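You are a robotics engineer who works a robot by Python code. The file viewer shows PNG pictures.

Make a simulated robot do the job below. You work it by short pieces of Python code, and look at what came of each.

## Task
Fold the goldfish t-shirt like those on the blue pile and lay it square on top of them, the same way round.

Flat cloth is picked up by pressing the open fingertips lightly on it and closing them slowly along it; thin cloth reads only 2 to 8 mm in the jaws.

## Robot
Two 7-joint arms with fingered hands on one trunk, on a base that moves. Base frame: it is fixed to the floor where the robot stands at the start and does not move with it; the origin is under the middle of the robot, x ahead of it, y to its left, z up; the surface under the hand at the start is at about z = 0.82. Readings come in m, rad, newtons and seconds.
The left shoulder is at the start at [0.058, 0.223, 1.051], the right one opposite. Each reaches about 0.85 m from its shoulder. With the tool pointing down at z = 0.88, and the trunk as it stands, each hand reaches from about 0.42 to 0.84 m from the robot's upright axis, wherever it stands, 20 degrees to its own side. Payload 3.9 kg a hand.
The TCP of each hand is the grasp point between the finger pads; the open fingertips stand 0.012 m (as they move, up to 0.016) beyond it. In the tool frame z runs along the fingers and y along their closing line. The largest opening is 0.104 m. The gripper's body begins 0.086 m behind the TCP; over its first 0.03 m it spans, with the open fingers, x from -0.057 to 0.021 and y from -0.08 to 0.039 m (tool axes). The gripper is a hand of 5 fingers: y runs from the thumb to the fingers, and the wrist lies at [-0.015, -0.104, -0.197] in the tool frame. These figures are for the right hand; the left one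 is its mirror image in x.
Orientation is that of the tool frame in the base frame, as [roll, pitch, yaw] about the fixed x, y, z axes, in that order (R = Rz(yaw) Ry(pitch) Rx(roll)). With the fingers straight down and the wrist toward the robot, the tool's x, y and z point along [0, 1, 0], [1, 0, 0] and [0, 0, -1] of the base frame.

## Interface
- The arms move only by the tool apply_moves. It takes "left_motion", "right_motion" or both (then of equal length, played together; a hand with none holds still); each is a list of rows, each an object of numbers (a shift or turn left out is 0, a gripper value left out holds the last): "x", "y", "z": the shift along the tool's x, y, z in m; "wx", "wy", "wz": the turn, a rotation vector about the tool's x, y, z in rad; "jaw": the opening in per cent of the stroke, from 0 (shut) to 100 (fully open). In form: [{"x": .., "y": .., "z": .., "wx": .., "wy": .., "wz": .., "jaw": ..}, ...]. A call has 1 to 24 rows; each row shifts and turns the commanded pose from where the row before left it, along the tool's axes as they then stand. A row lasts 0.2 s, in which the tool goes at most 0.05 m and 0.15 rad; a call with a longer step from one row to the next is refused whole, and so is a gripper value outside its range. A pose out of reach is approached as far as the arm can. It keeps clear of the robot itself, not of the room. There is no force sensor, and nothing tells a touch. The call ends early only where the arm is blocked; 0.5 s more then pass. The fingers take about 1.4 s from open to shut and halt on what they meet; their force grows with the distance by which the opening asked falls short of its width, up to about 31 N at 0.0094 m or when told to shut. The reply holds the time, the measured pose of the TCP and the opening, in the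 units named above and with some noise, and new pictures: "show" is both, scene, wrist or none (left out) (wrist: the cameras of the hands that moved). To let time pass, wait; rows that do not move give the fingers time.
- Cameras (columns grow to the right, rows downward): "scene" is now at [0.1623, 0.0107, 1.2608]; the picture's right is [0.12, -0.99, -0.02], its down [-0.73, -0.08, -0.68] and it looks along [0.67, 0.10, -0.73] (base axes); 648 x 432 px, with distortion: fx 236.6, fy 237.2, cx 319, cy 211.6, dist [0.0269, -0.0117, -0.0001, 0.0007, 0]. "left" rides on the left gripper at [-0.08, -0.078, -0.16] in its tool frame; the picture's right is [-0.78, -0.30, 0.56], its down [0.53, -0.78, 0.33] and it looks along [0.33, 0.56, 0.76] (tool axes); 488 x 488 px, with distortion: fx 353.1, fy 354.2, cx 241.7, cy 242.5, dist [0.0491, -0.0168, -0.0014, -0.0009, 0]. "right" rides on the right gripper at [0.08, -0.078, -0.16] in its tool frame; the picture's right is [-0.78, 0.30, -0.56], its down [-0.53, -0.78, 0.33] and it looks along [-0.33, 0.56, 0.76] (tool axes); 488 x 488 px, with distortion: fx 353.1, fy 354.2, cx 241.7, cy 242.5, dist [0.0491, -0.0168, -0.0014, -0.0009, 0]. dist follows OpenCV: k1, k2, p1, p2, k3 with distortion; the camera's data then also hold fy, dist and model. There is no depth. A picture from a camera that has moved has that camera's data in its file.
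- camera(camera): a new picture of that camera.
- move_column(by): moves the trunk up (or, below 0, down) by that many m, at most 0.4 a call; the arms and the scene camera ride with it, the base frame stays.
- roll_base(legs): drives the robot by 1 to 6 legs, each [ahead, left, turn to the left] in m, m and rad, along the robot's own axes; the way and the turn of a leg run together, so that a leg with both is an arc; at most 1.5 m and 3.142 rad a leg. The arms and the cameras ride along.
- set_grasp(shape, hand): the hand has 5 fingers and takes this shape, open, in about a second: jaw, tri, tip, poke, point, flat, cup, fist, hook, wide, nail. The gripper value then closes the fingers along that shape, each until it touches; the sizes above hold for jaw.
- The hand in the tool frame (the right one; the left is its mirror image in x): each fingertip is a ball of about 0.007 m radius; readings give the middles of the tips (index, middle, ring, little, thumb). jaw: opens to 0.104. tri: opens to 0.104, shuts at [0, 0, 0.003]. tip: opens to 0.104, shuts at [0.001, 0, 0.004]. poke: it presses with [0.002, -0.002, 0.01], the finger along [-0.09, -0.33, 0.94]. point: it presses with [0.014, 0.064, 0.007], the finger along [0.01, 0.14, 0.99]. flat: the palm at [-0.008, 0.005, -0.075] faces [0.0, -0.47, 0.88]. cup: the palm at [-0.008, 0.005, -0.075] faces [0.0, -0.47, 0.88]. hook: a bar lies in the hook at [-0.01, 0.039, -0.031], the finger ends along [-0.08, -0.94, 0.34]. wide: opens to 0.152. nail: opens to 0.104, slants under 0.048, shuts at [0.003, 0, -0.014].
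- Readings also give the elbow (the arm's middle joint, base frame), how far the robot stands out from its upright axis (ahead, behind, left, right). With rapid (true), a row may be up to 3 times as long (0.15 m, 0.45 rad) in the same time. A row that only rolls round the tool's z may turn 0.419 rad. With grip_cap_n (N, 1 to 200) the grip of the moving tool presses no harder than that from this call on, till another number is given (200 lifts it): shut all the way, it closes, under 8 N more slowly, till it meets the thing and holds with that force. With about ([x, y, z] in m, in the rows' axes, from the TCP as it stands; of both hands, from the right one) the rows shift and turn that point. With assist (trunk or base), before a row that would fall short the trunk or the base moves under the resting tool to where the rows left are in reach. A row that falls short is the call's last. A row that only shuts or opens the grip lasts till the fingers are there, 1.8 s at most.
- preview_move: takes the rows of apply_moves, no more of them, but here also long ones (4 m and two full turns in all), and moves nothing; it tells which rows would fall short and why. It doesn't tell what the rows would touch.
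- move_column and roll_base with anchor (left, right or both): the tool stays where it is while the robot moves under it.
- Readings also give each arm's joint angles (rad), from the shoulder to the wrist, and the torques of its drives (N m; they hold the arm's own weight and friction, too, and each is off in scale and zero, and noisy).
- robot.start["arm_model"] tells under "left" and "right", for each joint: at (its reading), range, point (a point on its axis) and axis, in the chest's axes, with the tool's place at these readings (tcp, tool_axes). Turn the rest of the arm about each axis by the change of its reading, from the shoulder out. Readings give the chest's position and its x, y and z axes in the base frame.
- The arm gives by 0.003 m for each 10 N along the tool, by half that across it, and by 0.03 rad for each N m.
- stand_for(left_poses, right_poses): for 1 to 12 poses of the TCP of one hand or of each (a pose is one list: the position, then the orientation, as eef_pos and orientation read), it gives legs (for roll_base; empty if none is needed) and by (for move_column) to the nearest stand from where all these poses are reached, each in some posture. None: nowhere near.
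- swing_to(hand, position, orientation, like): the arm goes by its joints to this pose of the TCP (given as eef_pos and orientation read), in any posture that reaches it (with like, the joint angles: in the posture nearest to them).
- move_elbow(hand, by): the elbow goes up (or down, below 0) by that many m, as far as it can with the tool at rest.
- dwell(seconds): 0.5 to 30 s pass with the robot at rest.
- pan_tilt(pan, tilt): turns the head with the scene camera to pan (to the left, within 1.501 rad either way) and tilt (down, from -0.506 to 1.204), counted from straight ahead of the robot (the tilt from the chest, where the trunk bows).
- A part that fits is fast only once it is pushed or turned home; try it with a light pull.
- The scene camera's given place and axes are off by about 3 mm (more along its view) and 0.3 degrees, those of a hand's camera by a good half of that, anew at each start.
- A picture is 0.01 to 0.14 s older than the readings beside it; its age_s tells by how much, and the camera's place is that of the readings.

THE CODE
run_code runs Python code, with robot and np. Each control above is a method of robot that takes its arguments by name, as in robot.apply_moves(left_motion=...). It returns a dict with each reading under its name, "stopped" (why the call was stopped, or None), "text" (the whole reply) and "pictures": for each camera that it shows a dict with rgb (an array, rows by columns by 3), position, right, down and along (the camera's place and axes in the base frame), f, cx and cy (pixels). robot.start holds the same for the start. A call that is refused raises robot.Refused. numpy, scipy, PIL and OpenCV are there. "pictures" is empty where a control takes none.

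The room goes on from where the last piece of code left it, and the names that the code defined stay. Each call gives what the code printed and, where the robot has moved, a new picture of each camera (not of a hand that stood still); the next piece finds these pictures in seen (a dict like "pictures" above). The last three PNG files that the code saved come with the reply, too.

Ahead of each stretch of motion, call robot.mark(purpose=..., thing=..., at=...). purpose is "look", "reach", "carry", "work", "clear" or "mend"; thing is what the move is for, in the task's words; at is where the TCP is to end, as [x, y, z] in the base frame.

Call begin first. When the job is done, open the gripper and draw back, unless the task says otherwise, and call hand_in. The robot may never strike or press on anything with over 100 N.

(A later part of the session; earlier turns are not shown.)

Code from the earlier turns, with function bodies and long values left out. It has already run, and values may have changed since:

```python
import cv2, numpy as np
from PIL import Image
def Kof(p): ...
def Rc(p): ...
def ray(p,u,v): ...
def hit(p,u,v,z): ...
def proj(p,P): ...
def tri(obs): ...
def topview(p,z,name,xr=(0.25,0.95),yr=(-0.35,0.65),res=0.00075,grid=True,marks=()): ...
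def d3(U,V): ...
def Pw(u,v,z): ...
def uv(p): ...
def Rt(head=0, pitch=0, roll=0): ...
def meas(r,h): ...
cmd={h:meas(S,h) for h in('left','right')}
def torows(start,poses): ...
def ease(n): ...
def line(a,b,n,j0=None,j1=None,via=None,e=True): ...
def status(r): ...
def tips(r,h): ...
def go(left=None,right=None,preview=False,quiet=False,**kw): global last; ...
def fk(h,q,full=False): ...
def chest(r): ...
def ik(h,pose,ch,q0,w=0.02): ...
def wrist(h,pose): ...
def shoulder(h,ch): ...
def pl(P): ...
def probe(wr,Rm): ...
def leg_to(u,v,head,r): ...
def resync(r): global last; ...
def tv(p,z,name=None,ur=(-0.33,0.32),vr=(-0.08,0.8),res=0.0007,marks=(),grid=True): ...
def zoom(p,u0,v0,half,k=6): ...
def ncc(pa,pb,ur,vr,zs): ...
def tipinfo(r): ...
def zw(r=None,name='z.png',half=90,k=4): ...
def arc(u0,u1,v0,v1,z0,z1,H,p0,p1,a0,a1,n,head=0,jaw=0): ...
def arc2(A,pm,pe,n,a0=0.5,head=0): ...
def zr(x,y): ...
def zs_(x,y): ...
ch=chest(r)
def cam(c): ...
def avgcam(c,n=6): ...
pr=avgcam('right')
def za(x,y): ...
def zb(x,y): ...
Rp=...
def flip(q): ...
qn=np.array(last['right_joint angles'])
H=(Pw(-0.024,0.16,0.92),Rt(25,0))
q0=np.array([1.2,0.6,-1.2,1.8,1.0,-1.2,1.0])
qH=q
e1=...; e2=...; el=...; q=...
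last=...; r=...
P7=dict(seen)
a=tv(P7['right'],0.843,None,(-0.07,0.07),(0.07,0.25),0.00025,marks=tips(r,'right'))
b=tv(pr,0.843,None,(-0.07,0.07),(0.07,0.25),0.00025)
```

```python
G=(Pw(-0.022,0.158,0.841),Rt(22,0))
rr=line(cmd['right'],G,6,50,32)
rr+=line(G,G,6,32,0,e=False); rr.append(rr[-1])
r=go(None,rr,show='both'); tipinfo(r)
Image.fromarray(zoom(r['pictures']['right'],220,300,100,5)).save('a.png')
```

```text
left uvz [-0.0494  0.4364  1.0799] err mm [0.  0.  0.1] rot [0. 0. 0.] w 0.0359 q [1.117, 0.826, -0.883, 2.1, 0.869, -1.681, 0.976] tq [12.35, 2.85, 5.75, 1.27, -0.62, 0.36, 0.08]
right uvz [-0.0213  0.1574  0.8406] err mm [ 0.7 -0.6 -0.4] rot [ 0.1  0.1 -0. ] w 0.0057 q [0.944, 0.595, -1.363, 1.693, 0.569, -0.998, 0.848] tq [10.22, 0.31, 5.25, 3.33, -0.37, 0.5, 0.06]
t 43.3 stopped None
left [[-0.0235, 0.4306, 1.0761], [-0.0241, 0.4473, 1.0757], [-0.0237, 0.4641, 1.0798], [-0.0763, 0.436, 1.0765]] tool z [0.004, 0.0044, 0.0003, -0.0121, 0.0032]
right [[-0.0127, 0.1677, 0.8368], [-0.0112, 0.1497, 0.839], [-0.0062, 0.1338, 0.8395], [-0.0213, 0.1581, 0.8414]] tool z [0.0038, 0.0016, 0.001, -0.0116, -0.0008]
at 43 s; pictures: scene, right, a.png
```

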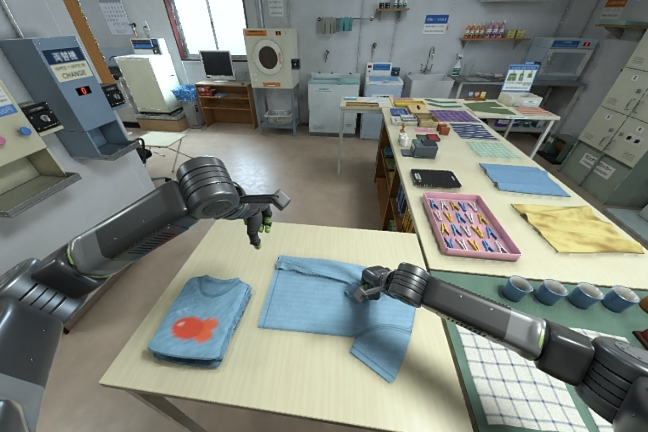

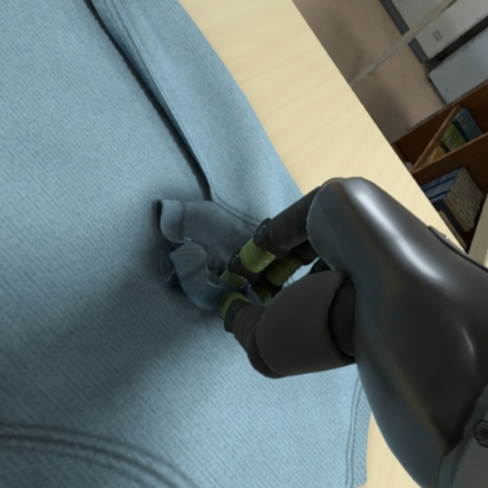

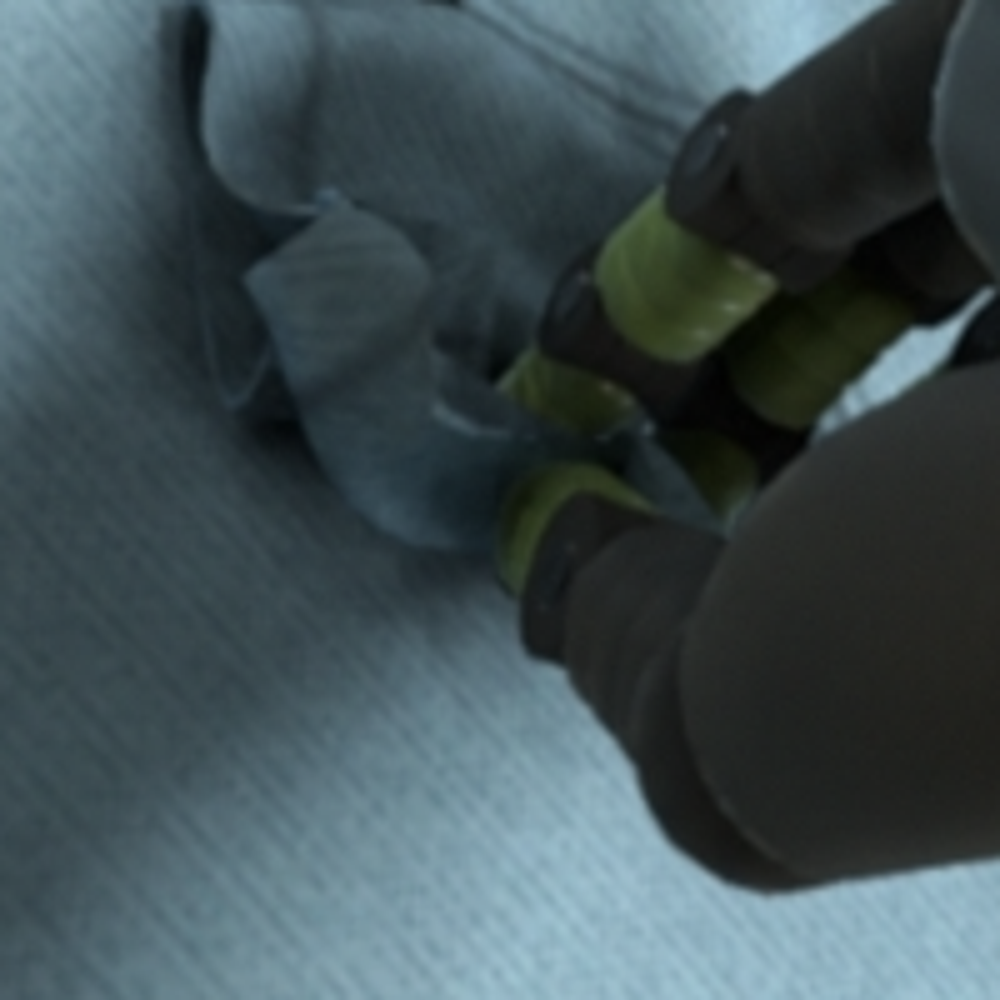

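```python
A=(Pw(0.075,0.112,0.968),Rt(42,8)); B=(Pw(0.145,0.102,0.948),Rt(50,10))
rr=line(cmd['right'],A,7,0,0,via=Pw(0.01,0.135,0.92),e=False)+line(A,B,4,0,0,via=Pw(0.105,0.105,0.982),e=False)
robot.mark(purpose='mend',thing='goldfish t-shirt, bunched far sleeve',at=[float(x) for x in B[0]])
r=go(None,rr,show='both')
tv(r['pictures']['scene'],0.828,'tv.png',vr=(-0.08,0.55),res=0.0006);
```

```text
left uvz [-0.0492  0.4365  1.0799] err mm [0.2 0.1 0.1] rot [0. 0. 0.] w 0.0359 q [1.117, 0.827, -0.883, 2.103, 0.869, -1.681, 0.977] tq [11.89, 2.88, 5.58, 1.8, -0.64, 0.35, 0.19]
right uvz [0.1453 0.1019 0.9488] err mm [ 0.3 -0.1  0.8] rot [0.2 0.1 0.2] w 0.0054 q [1.204, 0.463, -1.164, 0.922, 1.641, -0.845, -0.663] tq [13.44, 0.65, 4.66, 2.93, 0.33, 0.83, 0.11]
t 46.1 stopped None
at 46 s; pictures: scene, right, tv.png
```

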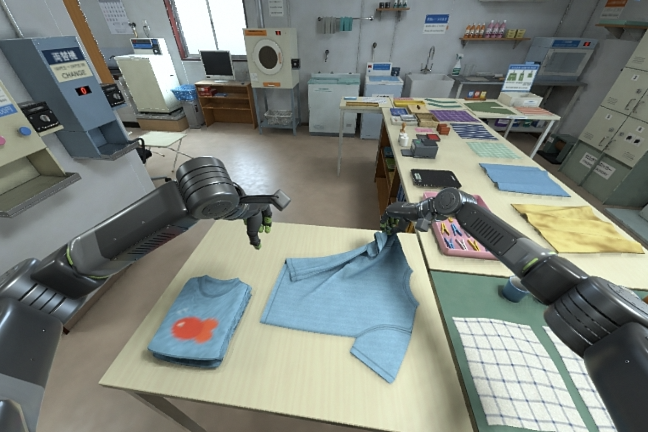

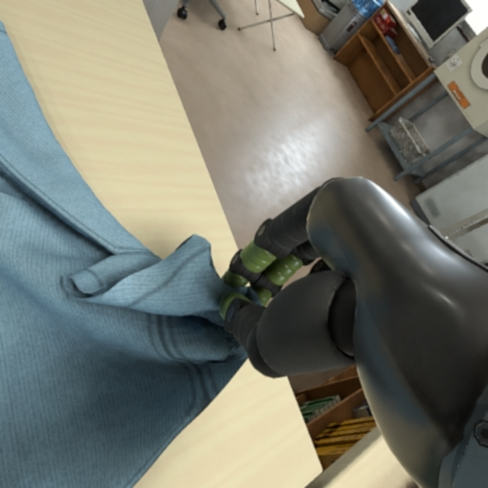

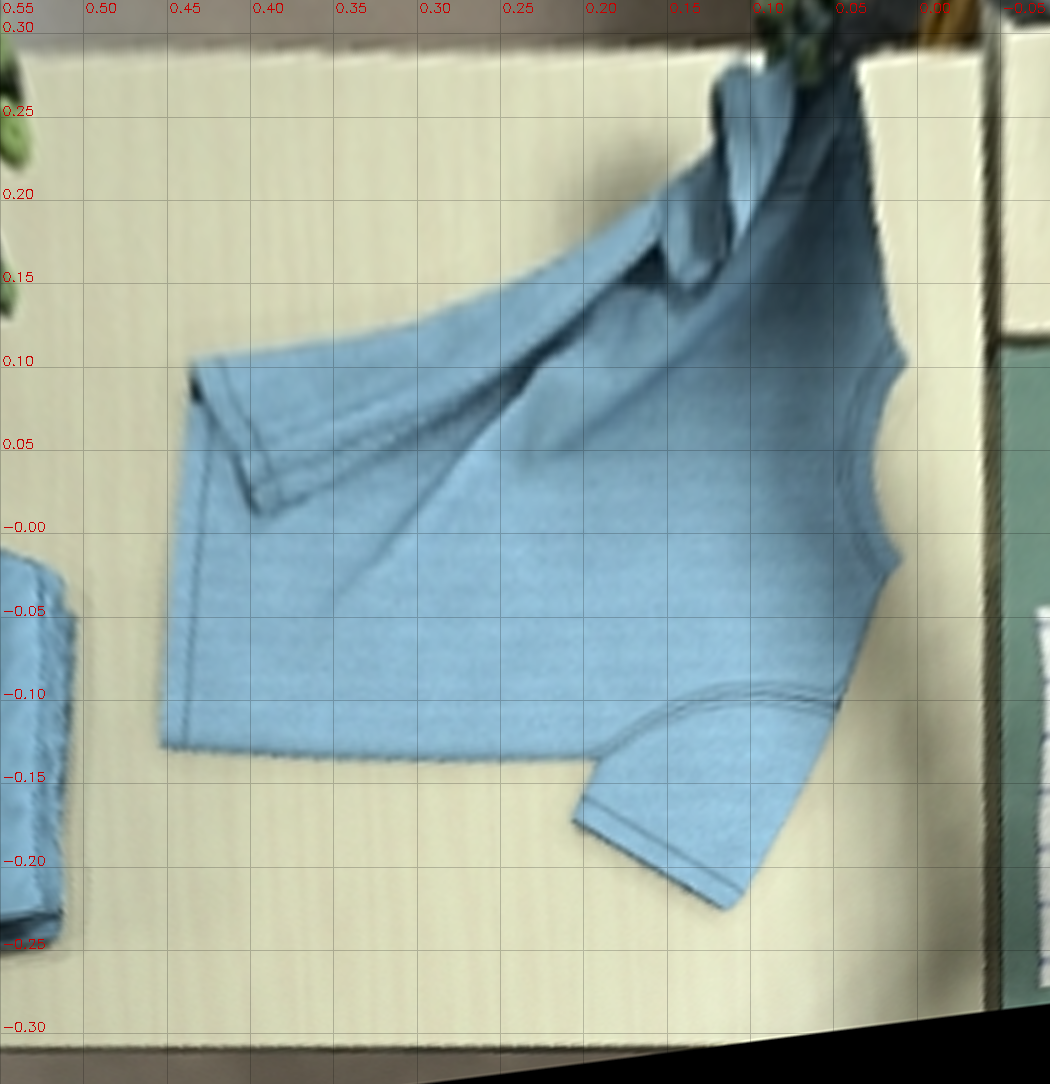

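```python
robot.mark(purpose='mend',thing='goldfish t-shirt, far hem corner drawn askew',at=[float(x) for x in Pw(0.035,0.385,0.84)])
l=line(cmd['left'],(Pw(0.035,0.385,0.885),Rt(22,0)),10,36,36)
r=go(l,None,show='both')
P8=dict(seen); P8.update(r['pictures'])
tv(P8['left'],0.831,'a.png',(-0.06,0.16),(0.26,0.48),0.00025,marks=tips(r,'left'));
```

```text
left uvz [0.0336 0.3858 0.8831] err mm [-1.4  0.8 -1.9] rot [ 0.   0.3 -0.4] w 0.0359 q [0.909, 0.468, -1.112, 1.574, 0.361, -1.499, 1.304] tq [13.94, 1.72, 5.34, 4.11, -0.82, 0.25, 0.08]
right uvz [0.1448 0.1005 0.9478] err mm [-0.2 -1.5 -0.2] rot [0.3 0.1 0.1] w 0.0054 q [1.204, 0.464, -1.166, 0.925, 1.637, -0.841, -0.658] tq [13.8, -0.03, 4.86, 2.53, 0.36, 0.74, 0.09]
t 49.2 stopped None
at 49 s; pictures: scene, left, a.png
```

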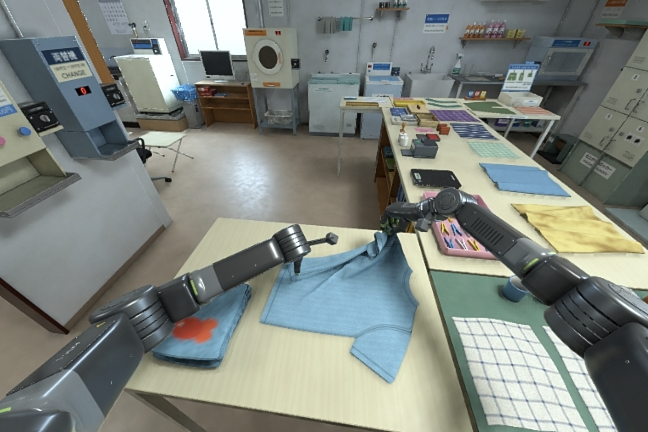

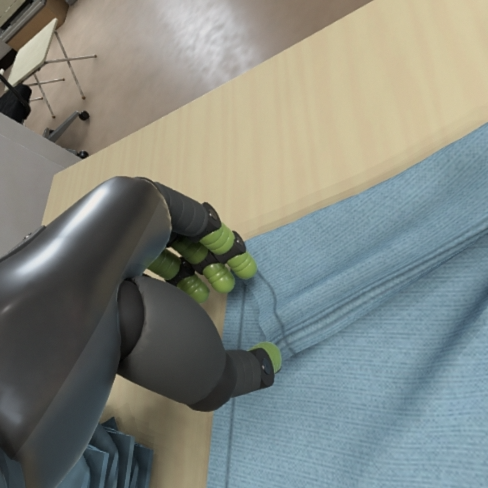

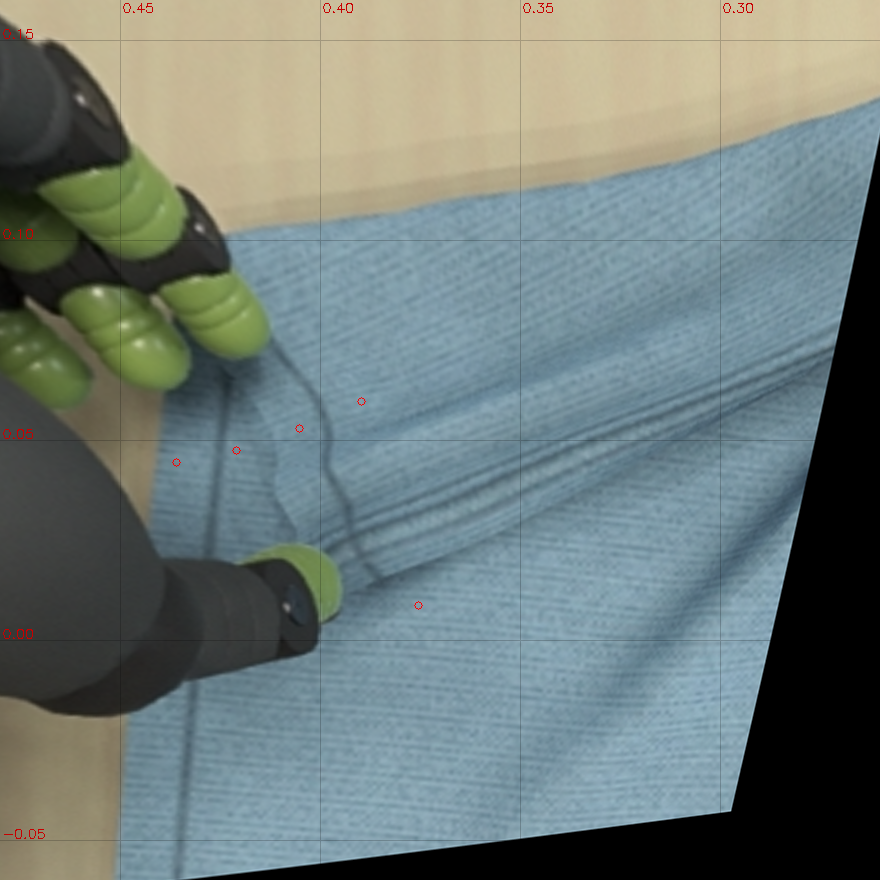

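```python
G=(Pw(0.032,0.379,0.839),Rt(22,0))
l=line(cmd['left'],G,5,36,36)
l+=line(G,G,7,36,0,e=False); l.append(l[-1])
r=go(l,None,show='both'); tipinfo(r)
Image.fromarray(zoom(r['pictures']['left'],270,300,100,5)).save('a.png')
```

```text
left uvz [0.0316 0.3785 0.8389] err mm [-0.4 -0.5 -0.1] rot [ 0.   0.1 -0.4] w 0.0051 q [0.862, 0.443, -1.161, 1.503, 0.309, -1.412, 1.349] tq [14.11, 1.43, 5.11, 4.08, -0.63, 0.06, 0.08]
right uvz [0.1448 0.1006 0.9479] err mm [-0.2 -1.4 -0.1] rot [0.3 0.1 0.1] w 0.0054 q [1.206, 0.464, -1.166, 0.927, 1.635, -0.843, -0.656] tq [13.64, 0.36, 4.97, 2.78, 0.34, 0.77, 0.07]
t 52.9 stopped None
left [[0.0454, 0.3744, 0.8355], [0.036, 0.3912, 0.8366], [0.0263, 0.406, 0.8392], [0.0338, 0.3766, 0.841]] tool z [0.0034, 0.0023, -0.0003, -0.012, -0.0021]
right [[0.1499, 0.1134, 0.9468], [0.1574, 0.0987, 0.9474], [0.1674, 0.0857, 0.9474], [0.1443, 0.1012, 0.9487]] tool z [0.0034, 0.0016, 0.0009, -0.0125, -0.0008]
at 53 s; pictures: scene, left, a.png
```

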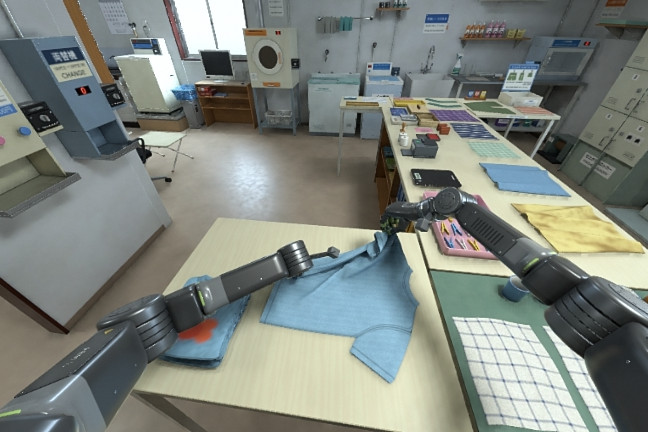

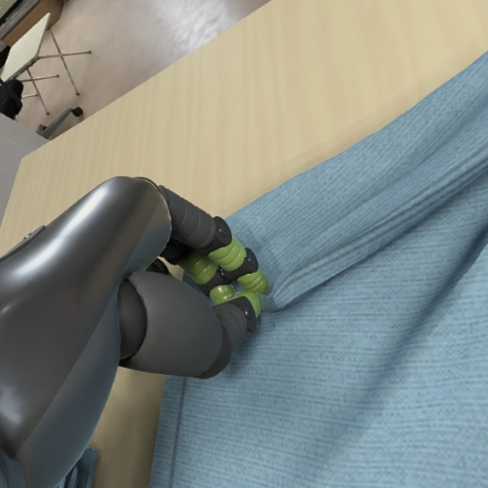

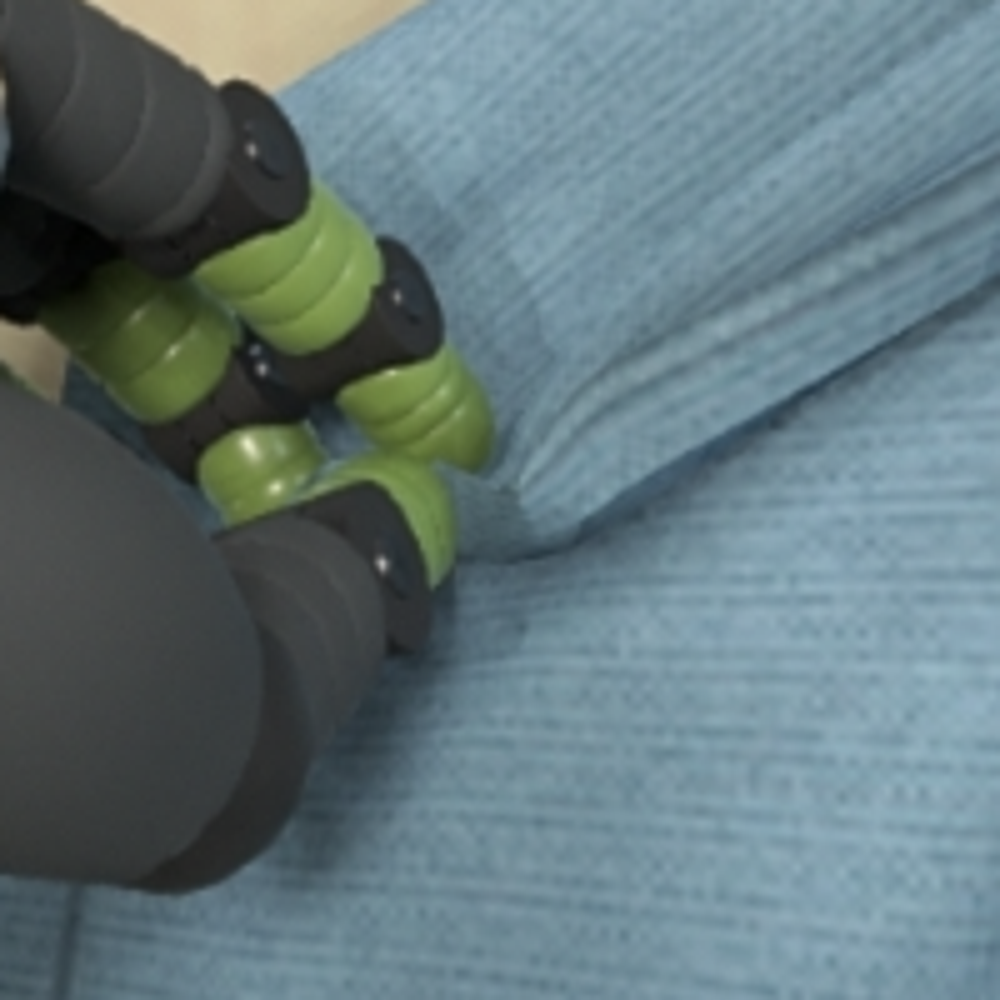

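```python
robot.mark(purpose='mend',thing='goldfish t-shirt, stretch the far side',at=[float(x) for x in Pw(0.145,0.437,0.87)])
l=line(cmd['left'],(Pw(0.145,0.437,0.87),Rt(0,0)),10,0,0,via=Pw(0.085,0.435,0.925))
rr=line(cmd['right'],(Pw(0.165,0.094,0.922),Rt(48,8)),10,0,0)
pv=go(l,rr,preview=True)
if 'every row' in pv['text']:
    r=go(l,rr,show='both')
    tv(r['pictures']['scene'],0.828,'tv.png',vr=(-0.08,0.55),res=0.0006);
```

```text
every row is in reach
left fingertips at the last pose, as now bent (base frame): [[0.724, 0.217, 0.864], [0.719, 0.237, 0.865], [0.713, 0.253, 0.868], [0.713, 0.268, 0.88], [0.714, 0.223, 0.87]]
right fingertips at the last pose, as now bent (base frame): [[0.786, -0.098, 0.92], [0.797, -0.111, 0.921], [0.808, -0.123, 0.921], [0.82, -0.131, 0.935], [0.782, -0.11, 0.923]]
left uvz [0.144  0.4362 0.8676] err mm [-1.  -0.8 -2.4] rot [ 0.1  0.  -0.1] w 0.0 q [1.044, 0.421, -1.086, 1.025, 0.679, -0.96, 0.616] tq [16.58, 2.62, 4.74, 3.17, -0.68, 0.38, 0.08]
right uvz [0.1654 0.0922 0.9208] err mm [ 0.4 -1.8 -1.2] rot [-0.2  0.  -0.1] w 0.0054 q [1.213, 0.356, -1.148, 0.696, 1.648, -0.852, -0.766] tq [14.53, 0.44, 4.09, 2.27, 0.2, 0.7, 0.0]
t 55.9 stopped None
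at 56 s; pictures: scene, right, left, tv.png
```

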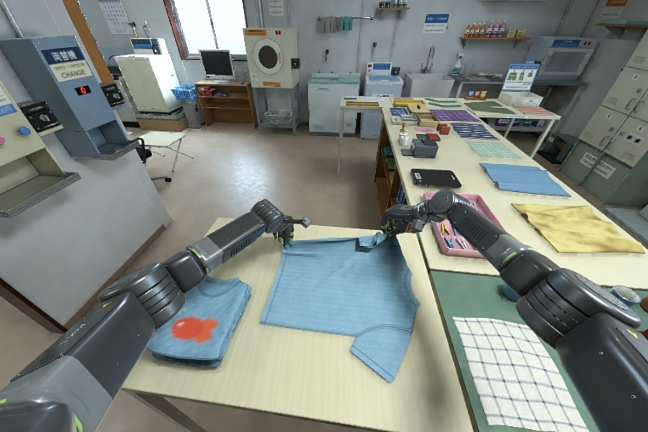

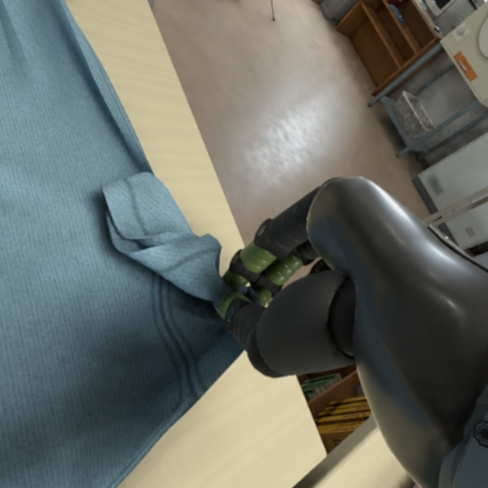

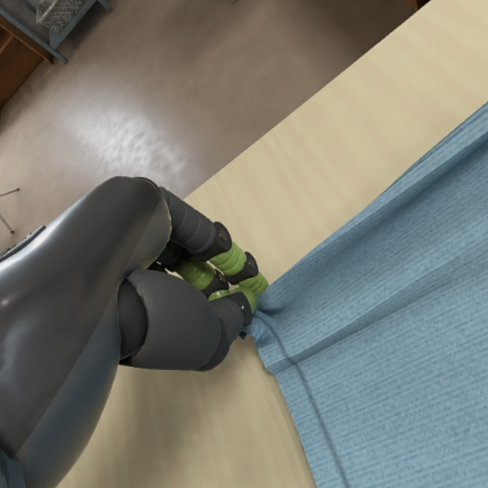

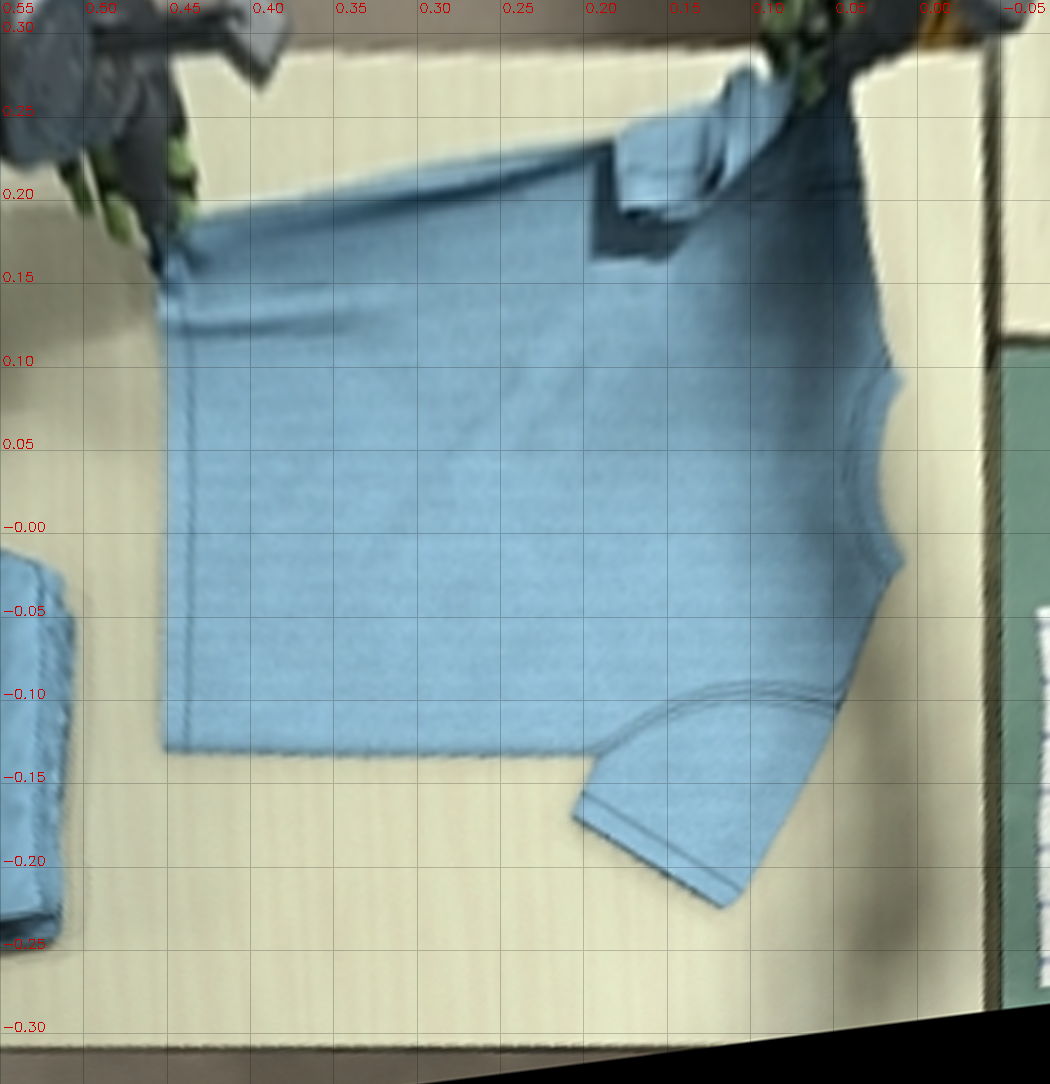

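```python
robot.mark(purpose='work',thing='goldfish t-shirt, fold the far side in',at=[float(x) for x in Pw(0.018,0.094,0.845)])
l=line(cmd['left'],(Pw(0.095,0.436,0.857),Rt(0,14)),8,0,0,via=Pw(0.12,0.437,0.872))
rr=line(cmd['right'],(Pw(0.055,0.094,0.878),Rt(52,18)),8,0,0,via=Pw(0.11,0.094,0.92))
r=go(l,rr,show='both')
tv(r['pictures']['scene'],0.828,'tv.png',vr=(-0.08,0.55),res=0.0006)
Image.fromarray(zoom(r['pictures']['right'],190,260,120,4)).save('a.png')
```

```text
left uvz [0.0946 0.4357 0.8561] err mm [-0.4 -0.3 -0.9] rot [ 0.2  0.4 -0.1] w 0.0 q [0.824, 0.606, -1.087, 1.45, 0.264, -0.888, 0.998] tq [14.43, 3.34, 5.33, 3.43, -0.67, 0.29, 0.07]
right uvz [0.0543 0.0941 0.8765] err mm [-0.7  0.1 -1.5] rot [-0.2  0.2 -0.2] w 0.0054 q [0.925, 0.724, -1.176, 1.36, 1.646, -0.543, -0.654] tq [10.74, 2.08, 5.63, 2.68, 0.26, 0.74, 0.05]
t 58.2 stopped None
at 58 s; pictures: scene, right, left, tv.png, a.png
```

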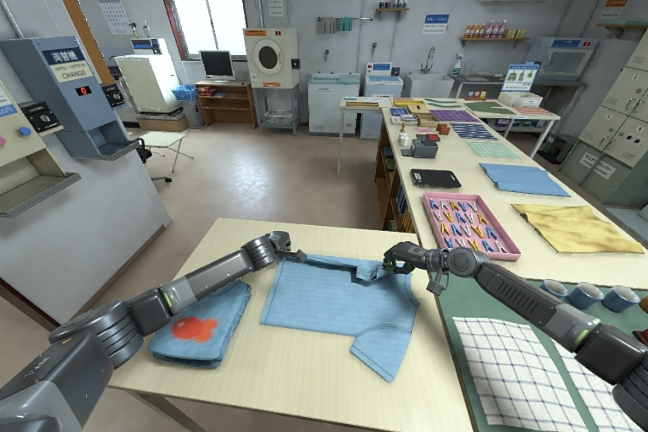

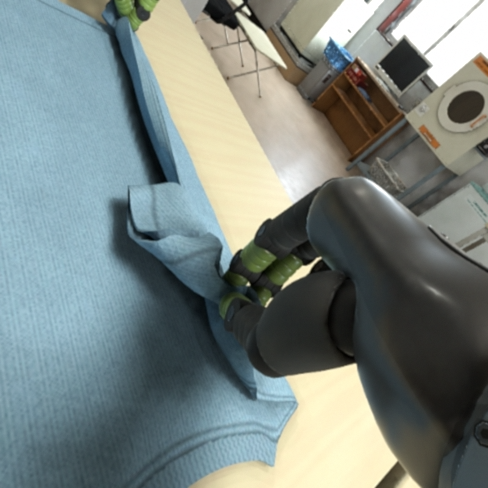

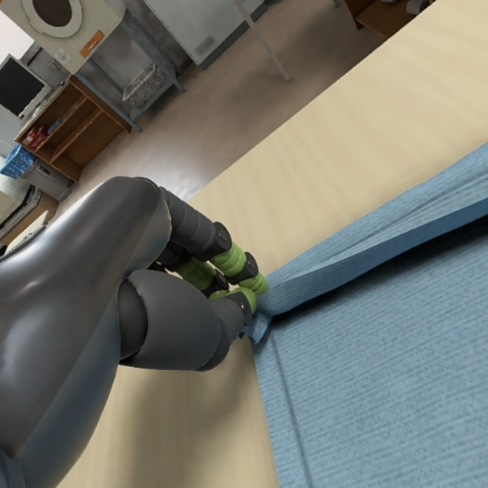

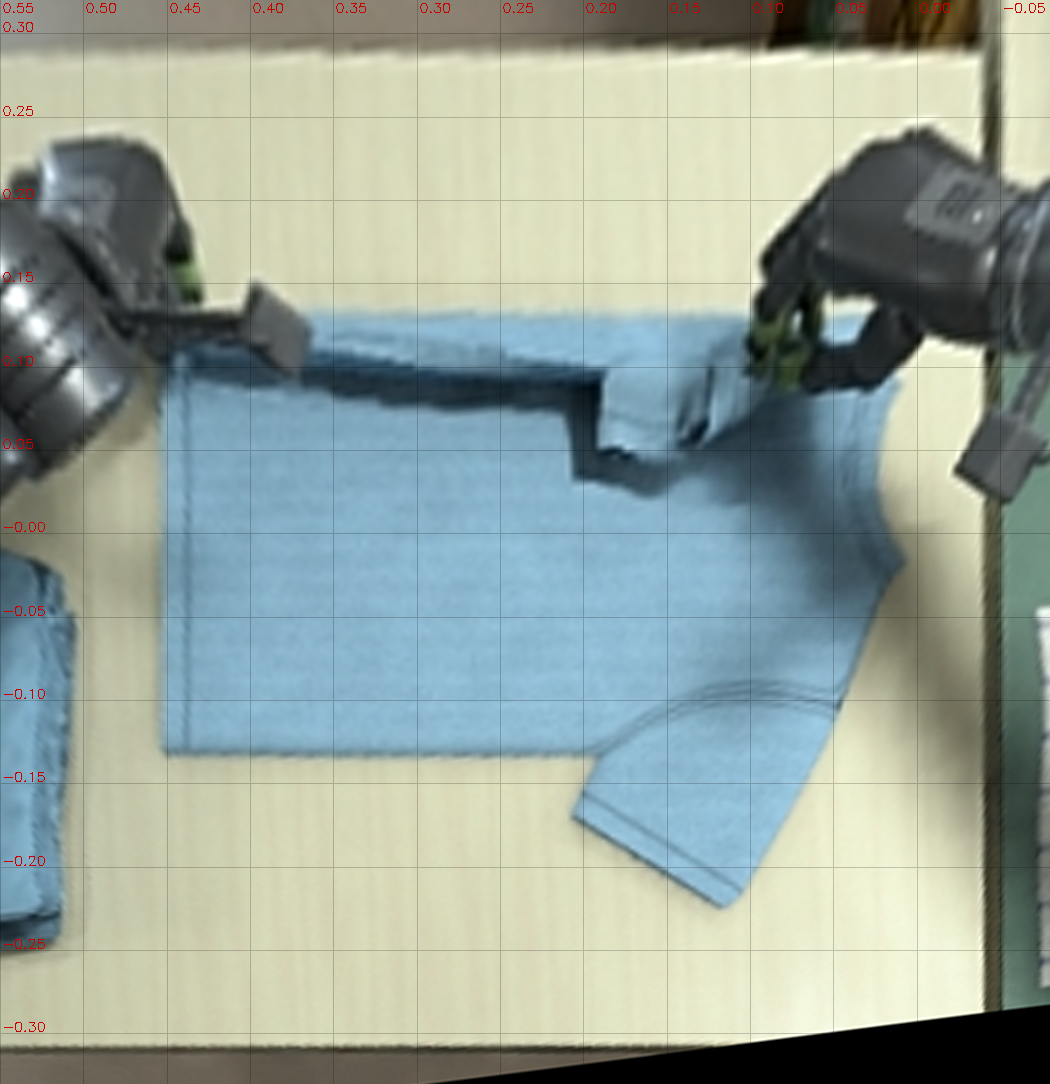

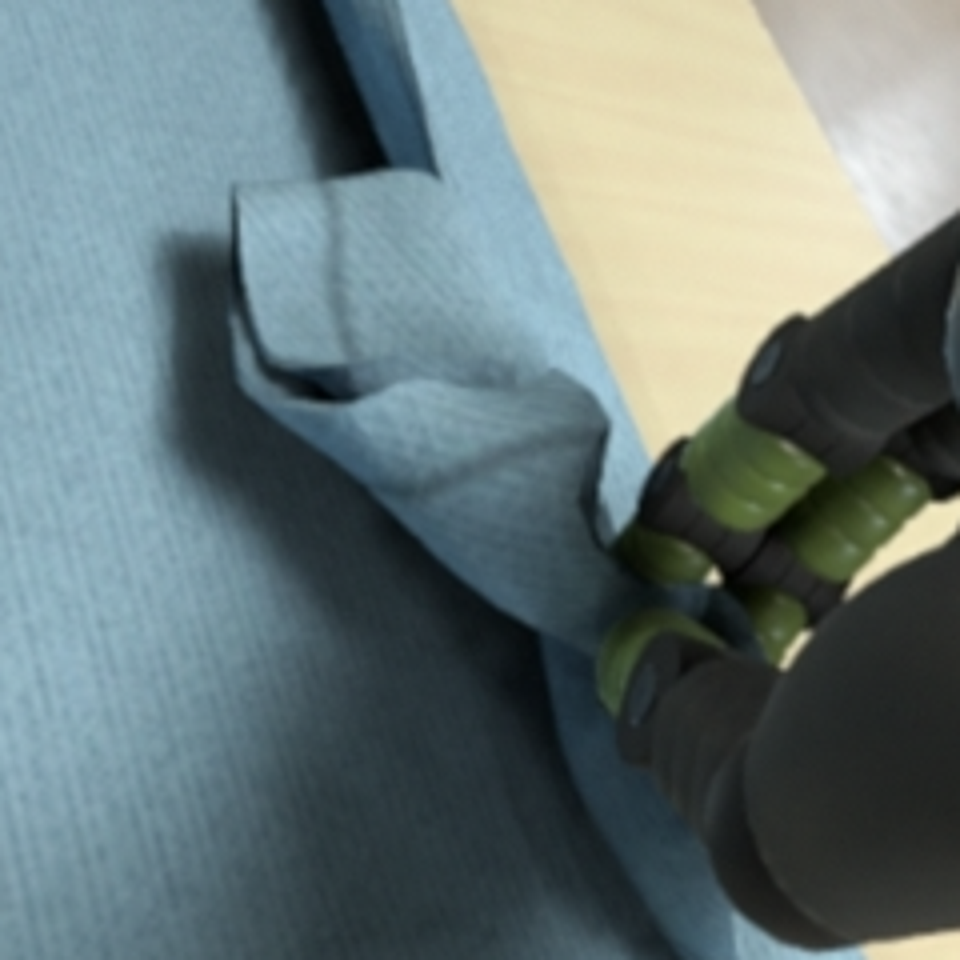

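```python
l=line(cmd['left'],(Pw(0.078,0.436,0.844),Rt(0,30)),6,0,0)
rr=line(cmd['right'],(Pw(0.02,0.094,0.848),Rt(55,42)),6,0,0)
pv=go(l,rr,preview=True)
if 'every row' in pv['text']:
    r=go(l,rr,show='both')
    tv(r['pictures']['scene'],0.828,'tv.png',vr=(-0.08,0.55),res=0.0006)
    Image.fromarray(zoom(r['pictures']['right'],190,260,120,4)).save('a.png')
```

```text
every row is in reach
left fingertips at the last pose, as now bent (base frame): [[0.659, 0.208, 0.843], [0.652, 0.227, 0.842], [0.642, 0.242, 0.843], [0.636, 0.256, 0.854], [0.649, 0.214, 0.847]]
right fingertips at the last pose, as now bent (base frame): [[0.641, -0.12, 0.853], [0.653, -0.131, 0.851], [0.666, -0.142, 0.849], [0.676, -0.155, 0.86], [0.639, -0.133, 0.848]]
left uvz [0.0753 0.4348 0.843 ] err mm [-2.7 -1.2 -1. ] rot [-0.1  0.6 -0.4] w 0.0 q [0.592, 0.627, -1.005, 1.543, -0.288, -0.754, 1.321] tq [12.09, 4.53, 5.24, 4.2, -0.74, 0.08, 0.02]
right uvz [0.0196 0.0935 0.8477] err mm [-0.4 -0.5 -0.3] rot [0.  0.1 0.1] w 0.0019 q [0.426, 0.6, -0.606, 1.274, 2.222, -0.656, -1.62] tq [8.86, 4.02, 4.23, 4.91, 0.51, 0.09, 0.13]
t 60.1 stopped None
at 60 s; pictures: scene, right, left, tv.png, a.png
```

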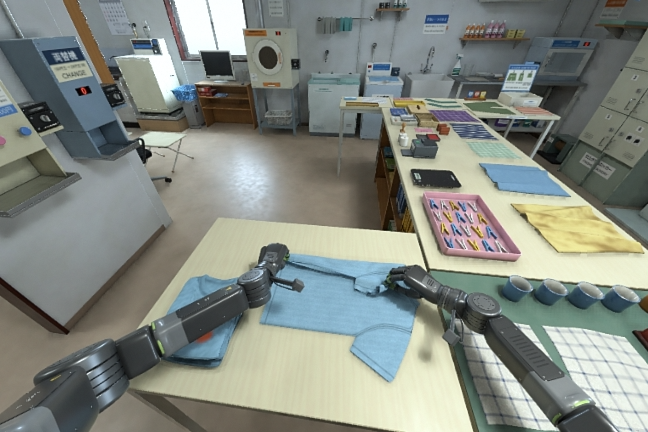

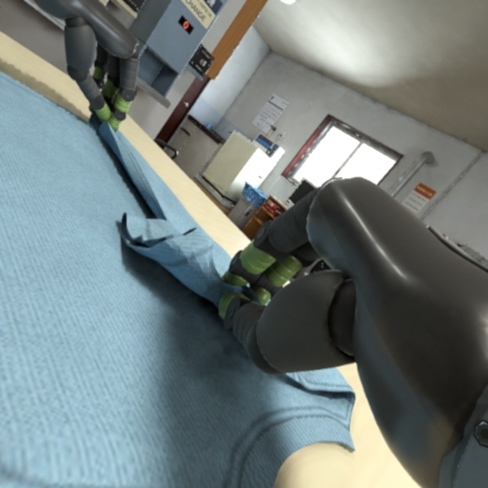

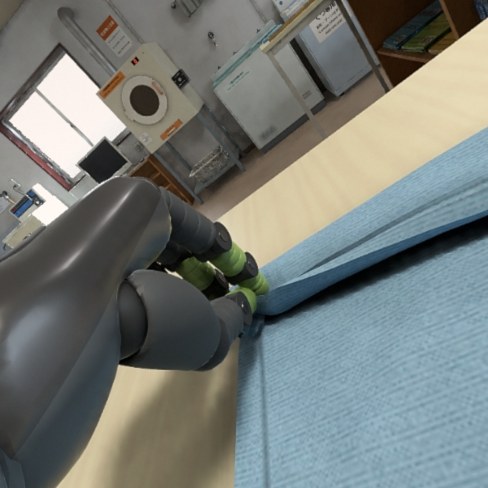

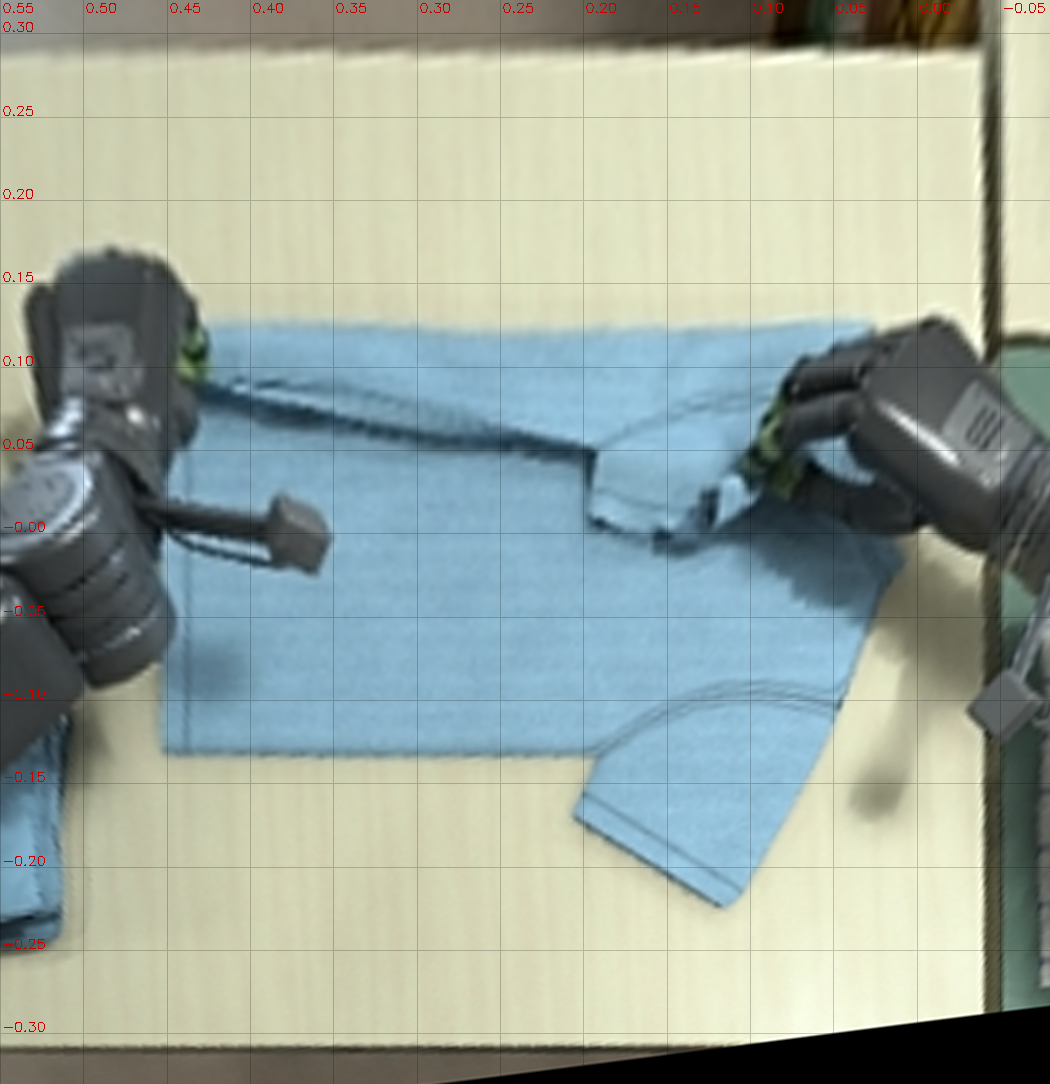

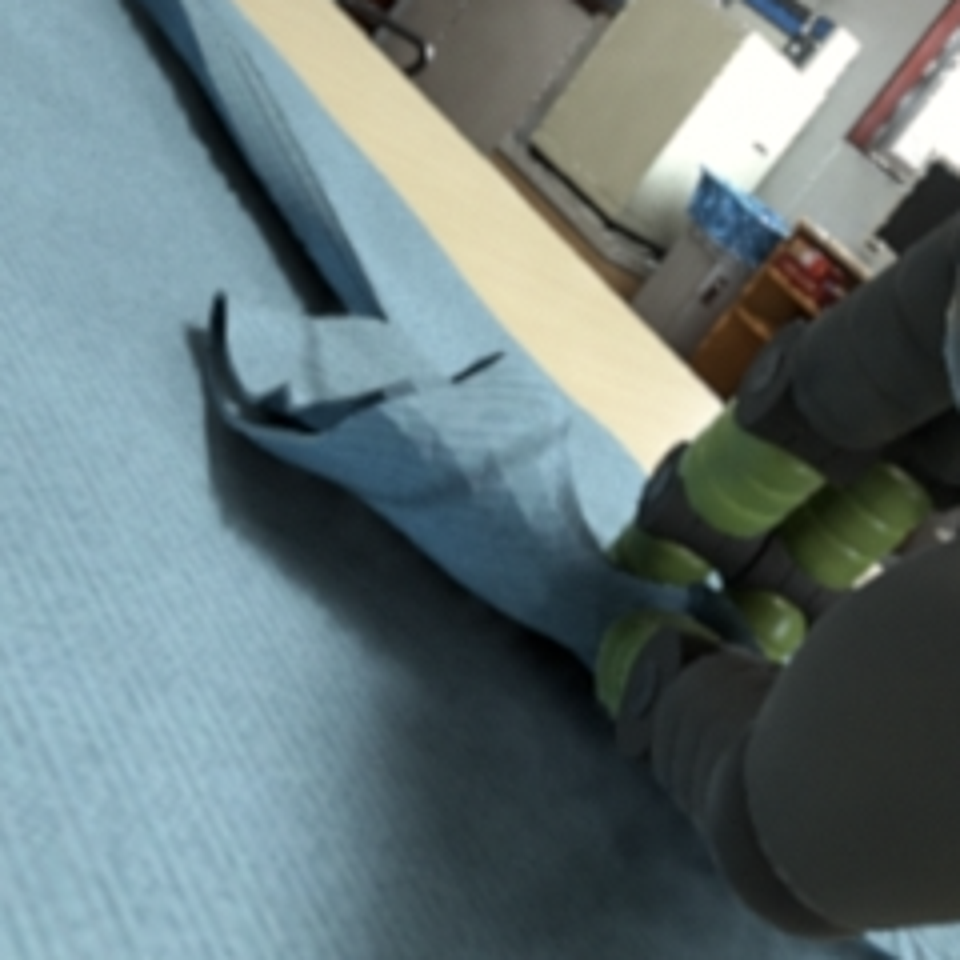

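```python
robot.mark(purpose='clear',thing='goldfish t-shirt, far side',at=[float(x) for x in Pw(-0.045,0.1,0.854)])
l=line(cmd['left'],(Pw(0.072,0.436,0.851),Rt(0,28)),4,0,24)
rr=line(cmd['right'],(Pw(0.016,0.091,0.853),Rt(55,40)),4,0,22)
l+=line(l[-1],(Pw(0.025,0.436,0.86),Rt(0,14)),6,24,30)
rr+=line(rr[-1],(Pw(-0.045,0.1,0.853),Rt(42,26)),6,22,22)
pv=go(l,rr,preview=True)
if 'every row' in pv['text']:
    r=go(l,rr,show='both')
    tv(r['pictures']['scene'],0.828,'tv.png',vr=(-0.08,0.55),res=0.0006)
    Image.fromarray(zoom(r['pictures']['right'],220,260,120,4)).save('a.png')
```

```text
every row is in reach
left fingertips at the last pose, as now bent (base frame): [[0.606, 0.2, 0.856], [0.599, 0.219, 0.856], [0.59, 0.234, 0.859], [0.587, 0.249, 0.871], [0.598, 0.207, 0.862]]
right fingertips at the last pose, as now bent (base frame): [[0.58, -0.122, 0.854], [0.587, -0.137, 0.853], [0.597, -0.152, 0.853], [0.606, -0.164, 0.865], [0.574, -0.136, 0.854]]
left uvz [0.0245 0.4357 0.8584] err mm [-0.5 -0.3 -1.6] rot [ 0.2  0.1 -0.1] w 0.031 q [0.689, 0.731, -1.058, 1.749, 0.168, -1.009, 1.1] tq [11.62, 3.39, 5.35, 3.88, -0.77, 0.42, 0.11]
right uvz [-0.044   0.1007  0.8532] err mm [1.  0.7 0.2] rot [ 0.  -0.   0.1] w 0.0222 q [1.358, 0.888, -2.157, 1.803, 2.251, 0.368, -0.864] tq [9.2, 0.18, 4.95, 1.59, -0.19, 0.69, 0.07]
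t 63.8 stopped None
at 64 s; pictures: scene, right, left, tv.png, a.png
```

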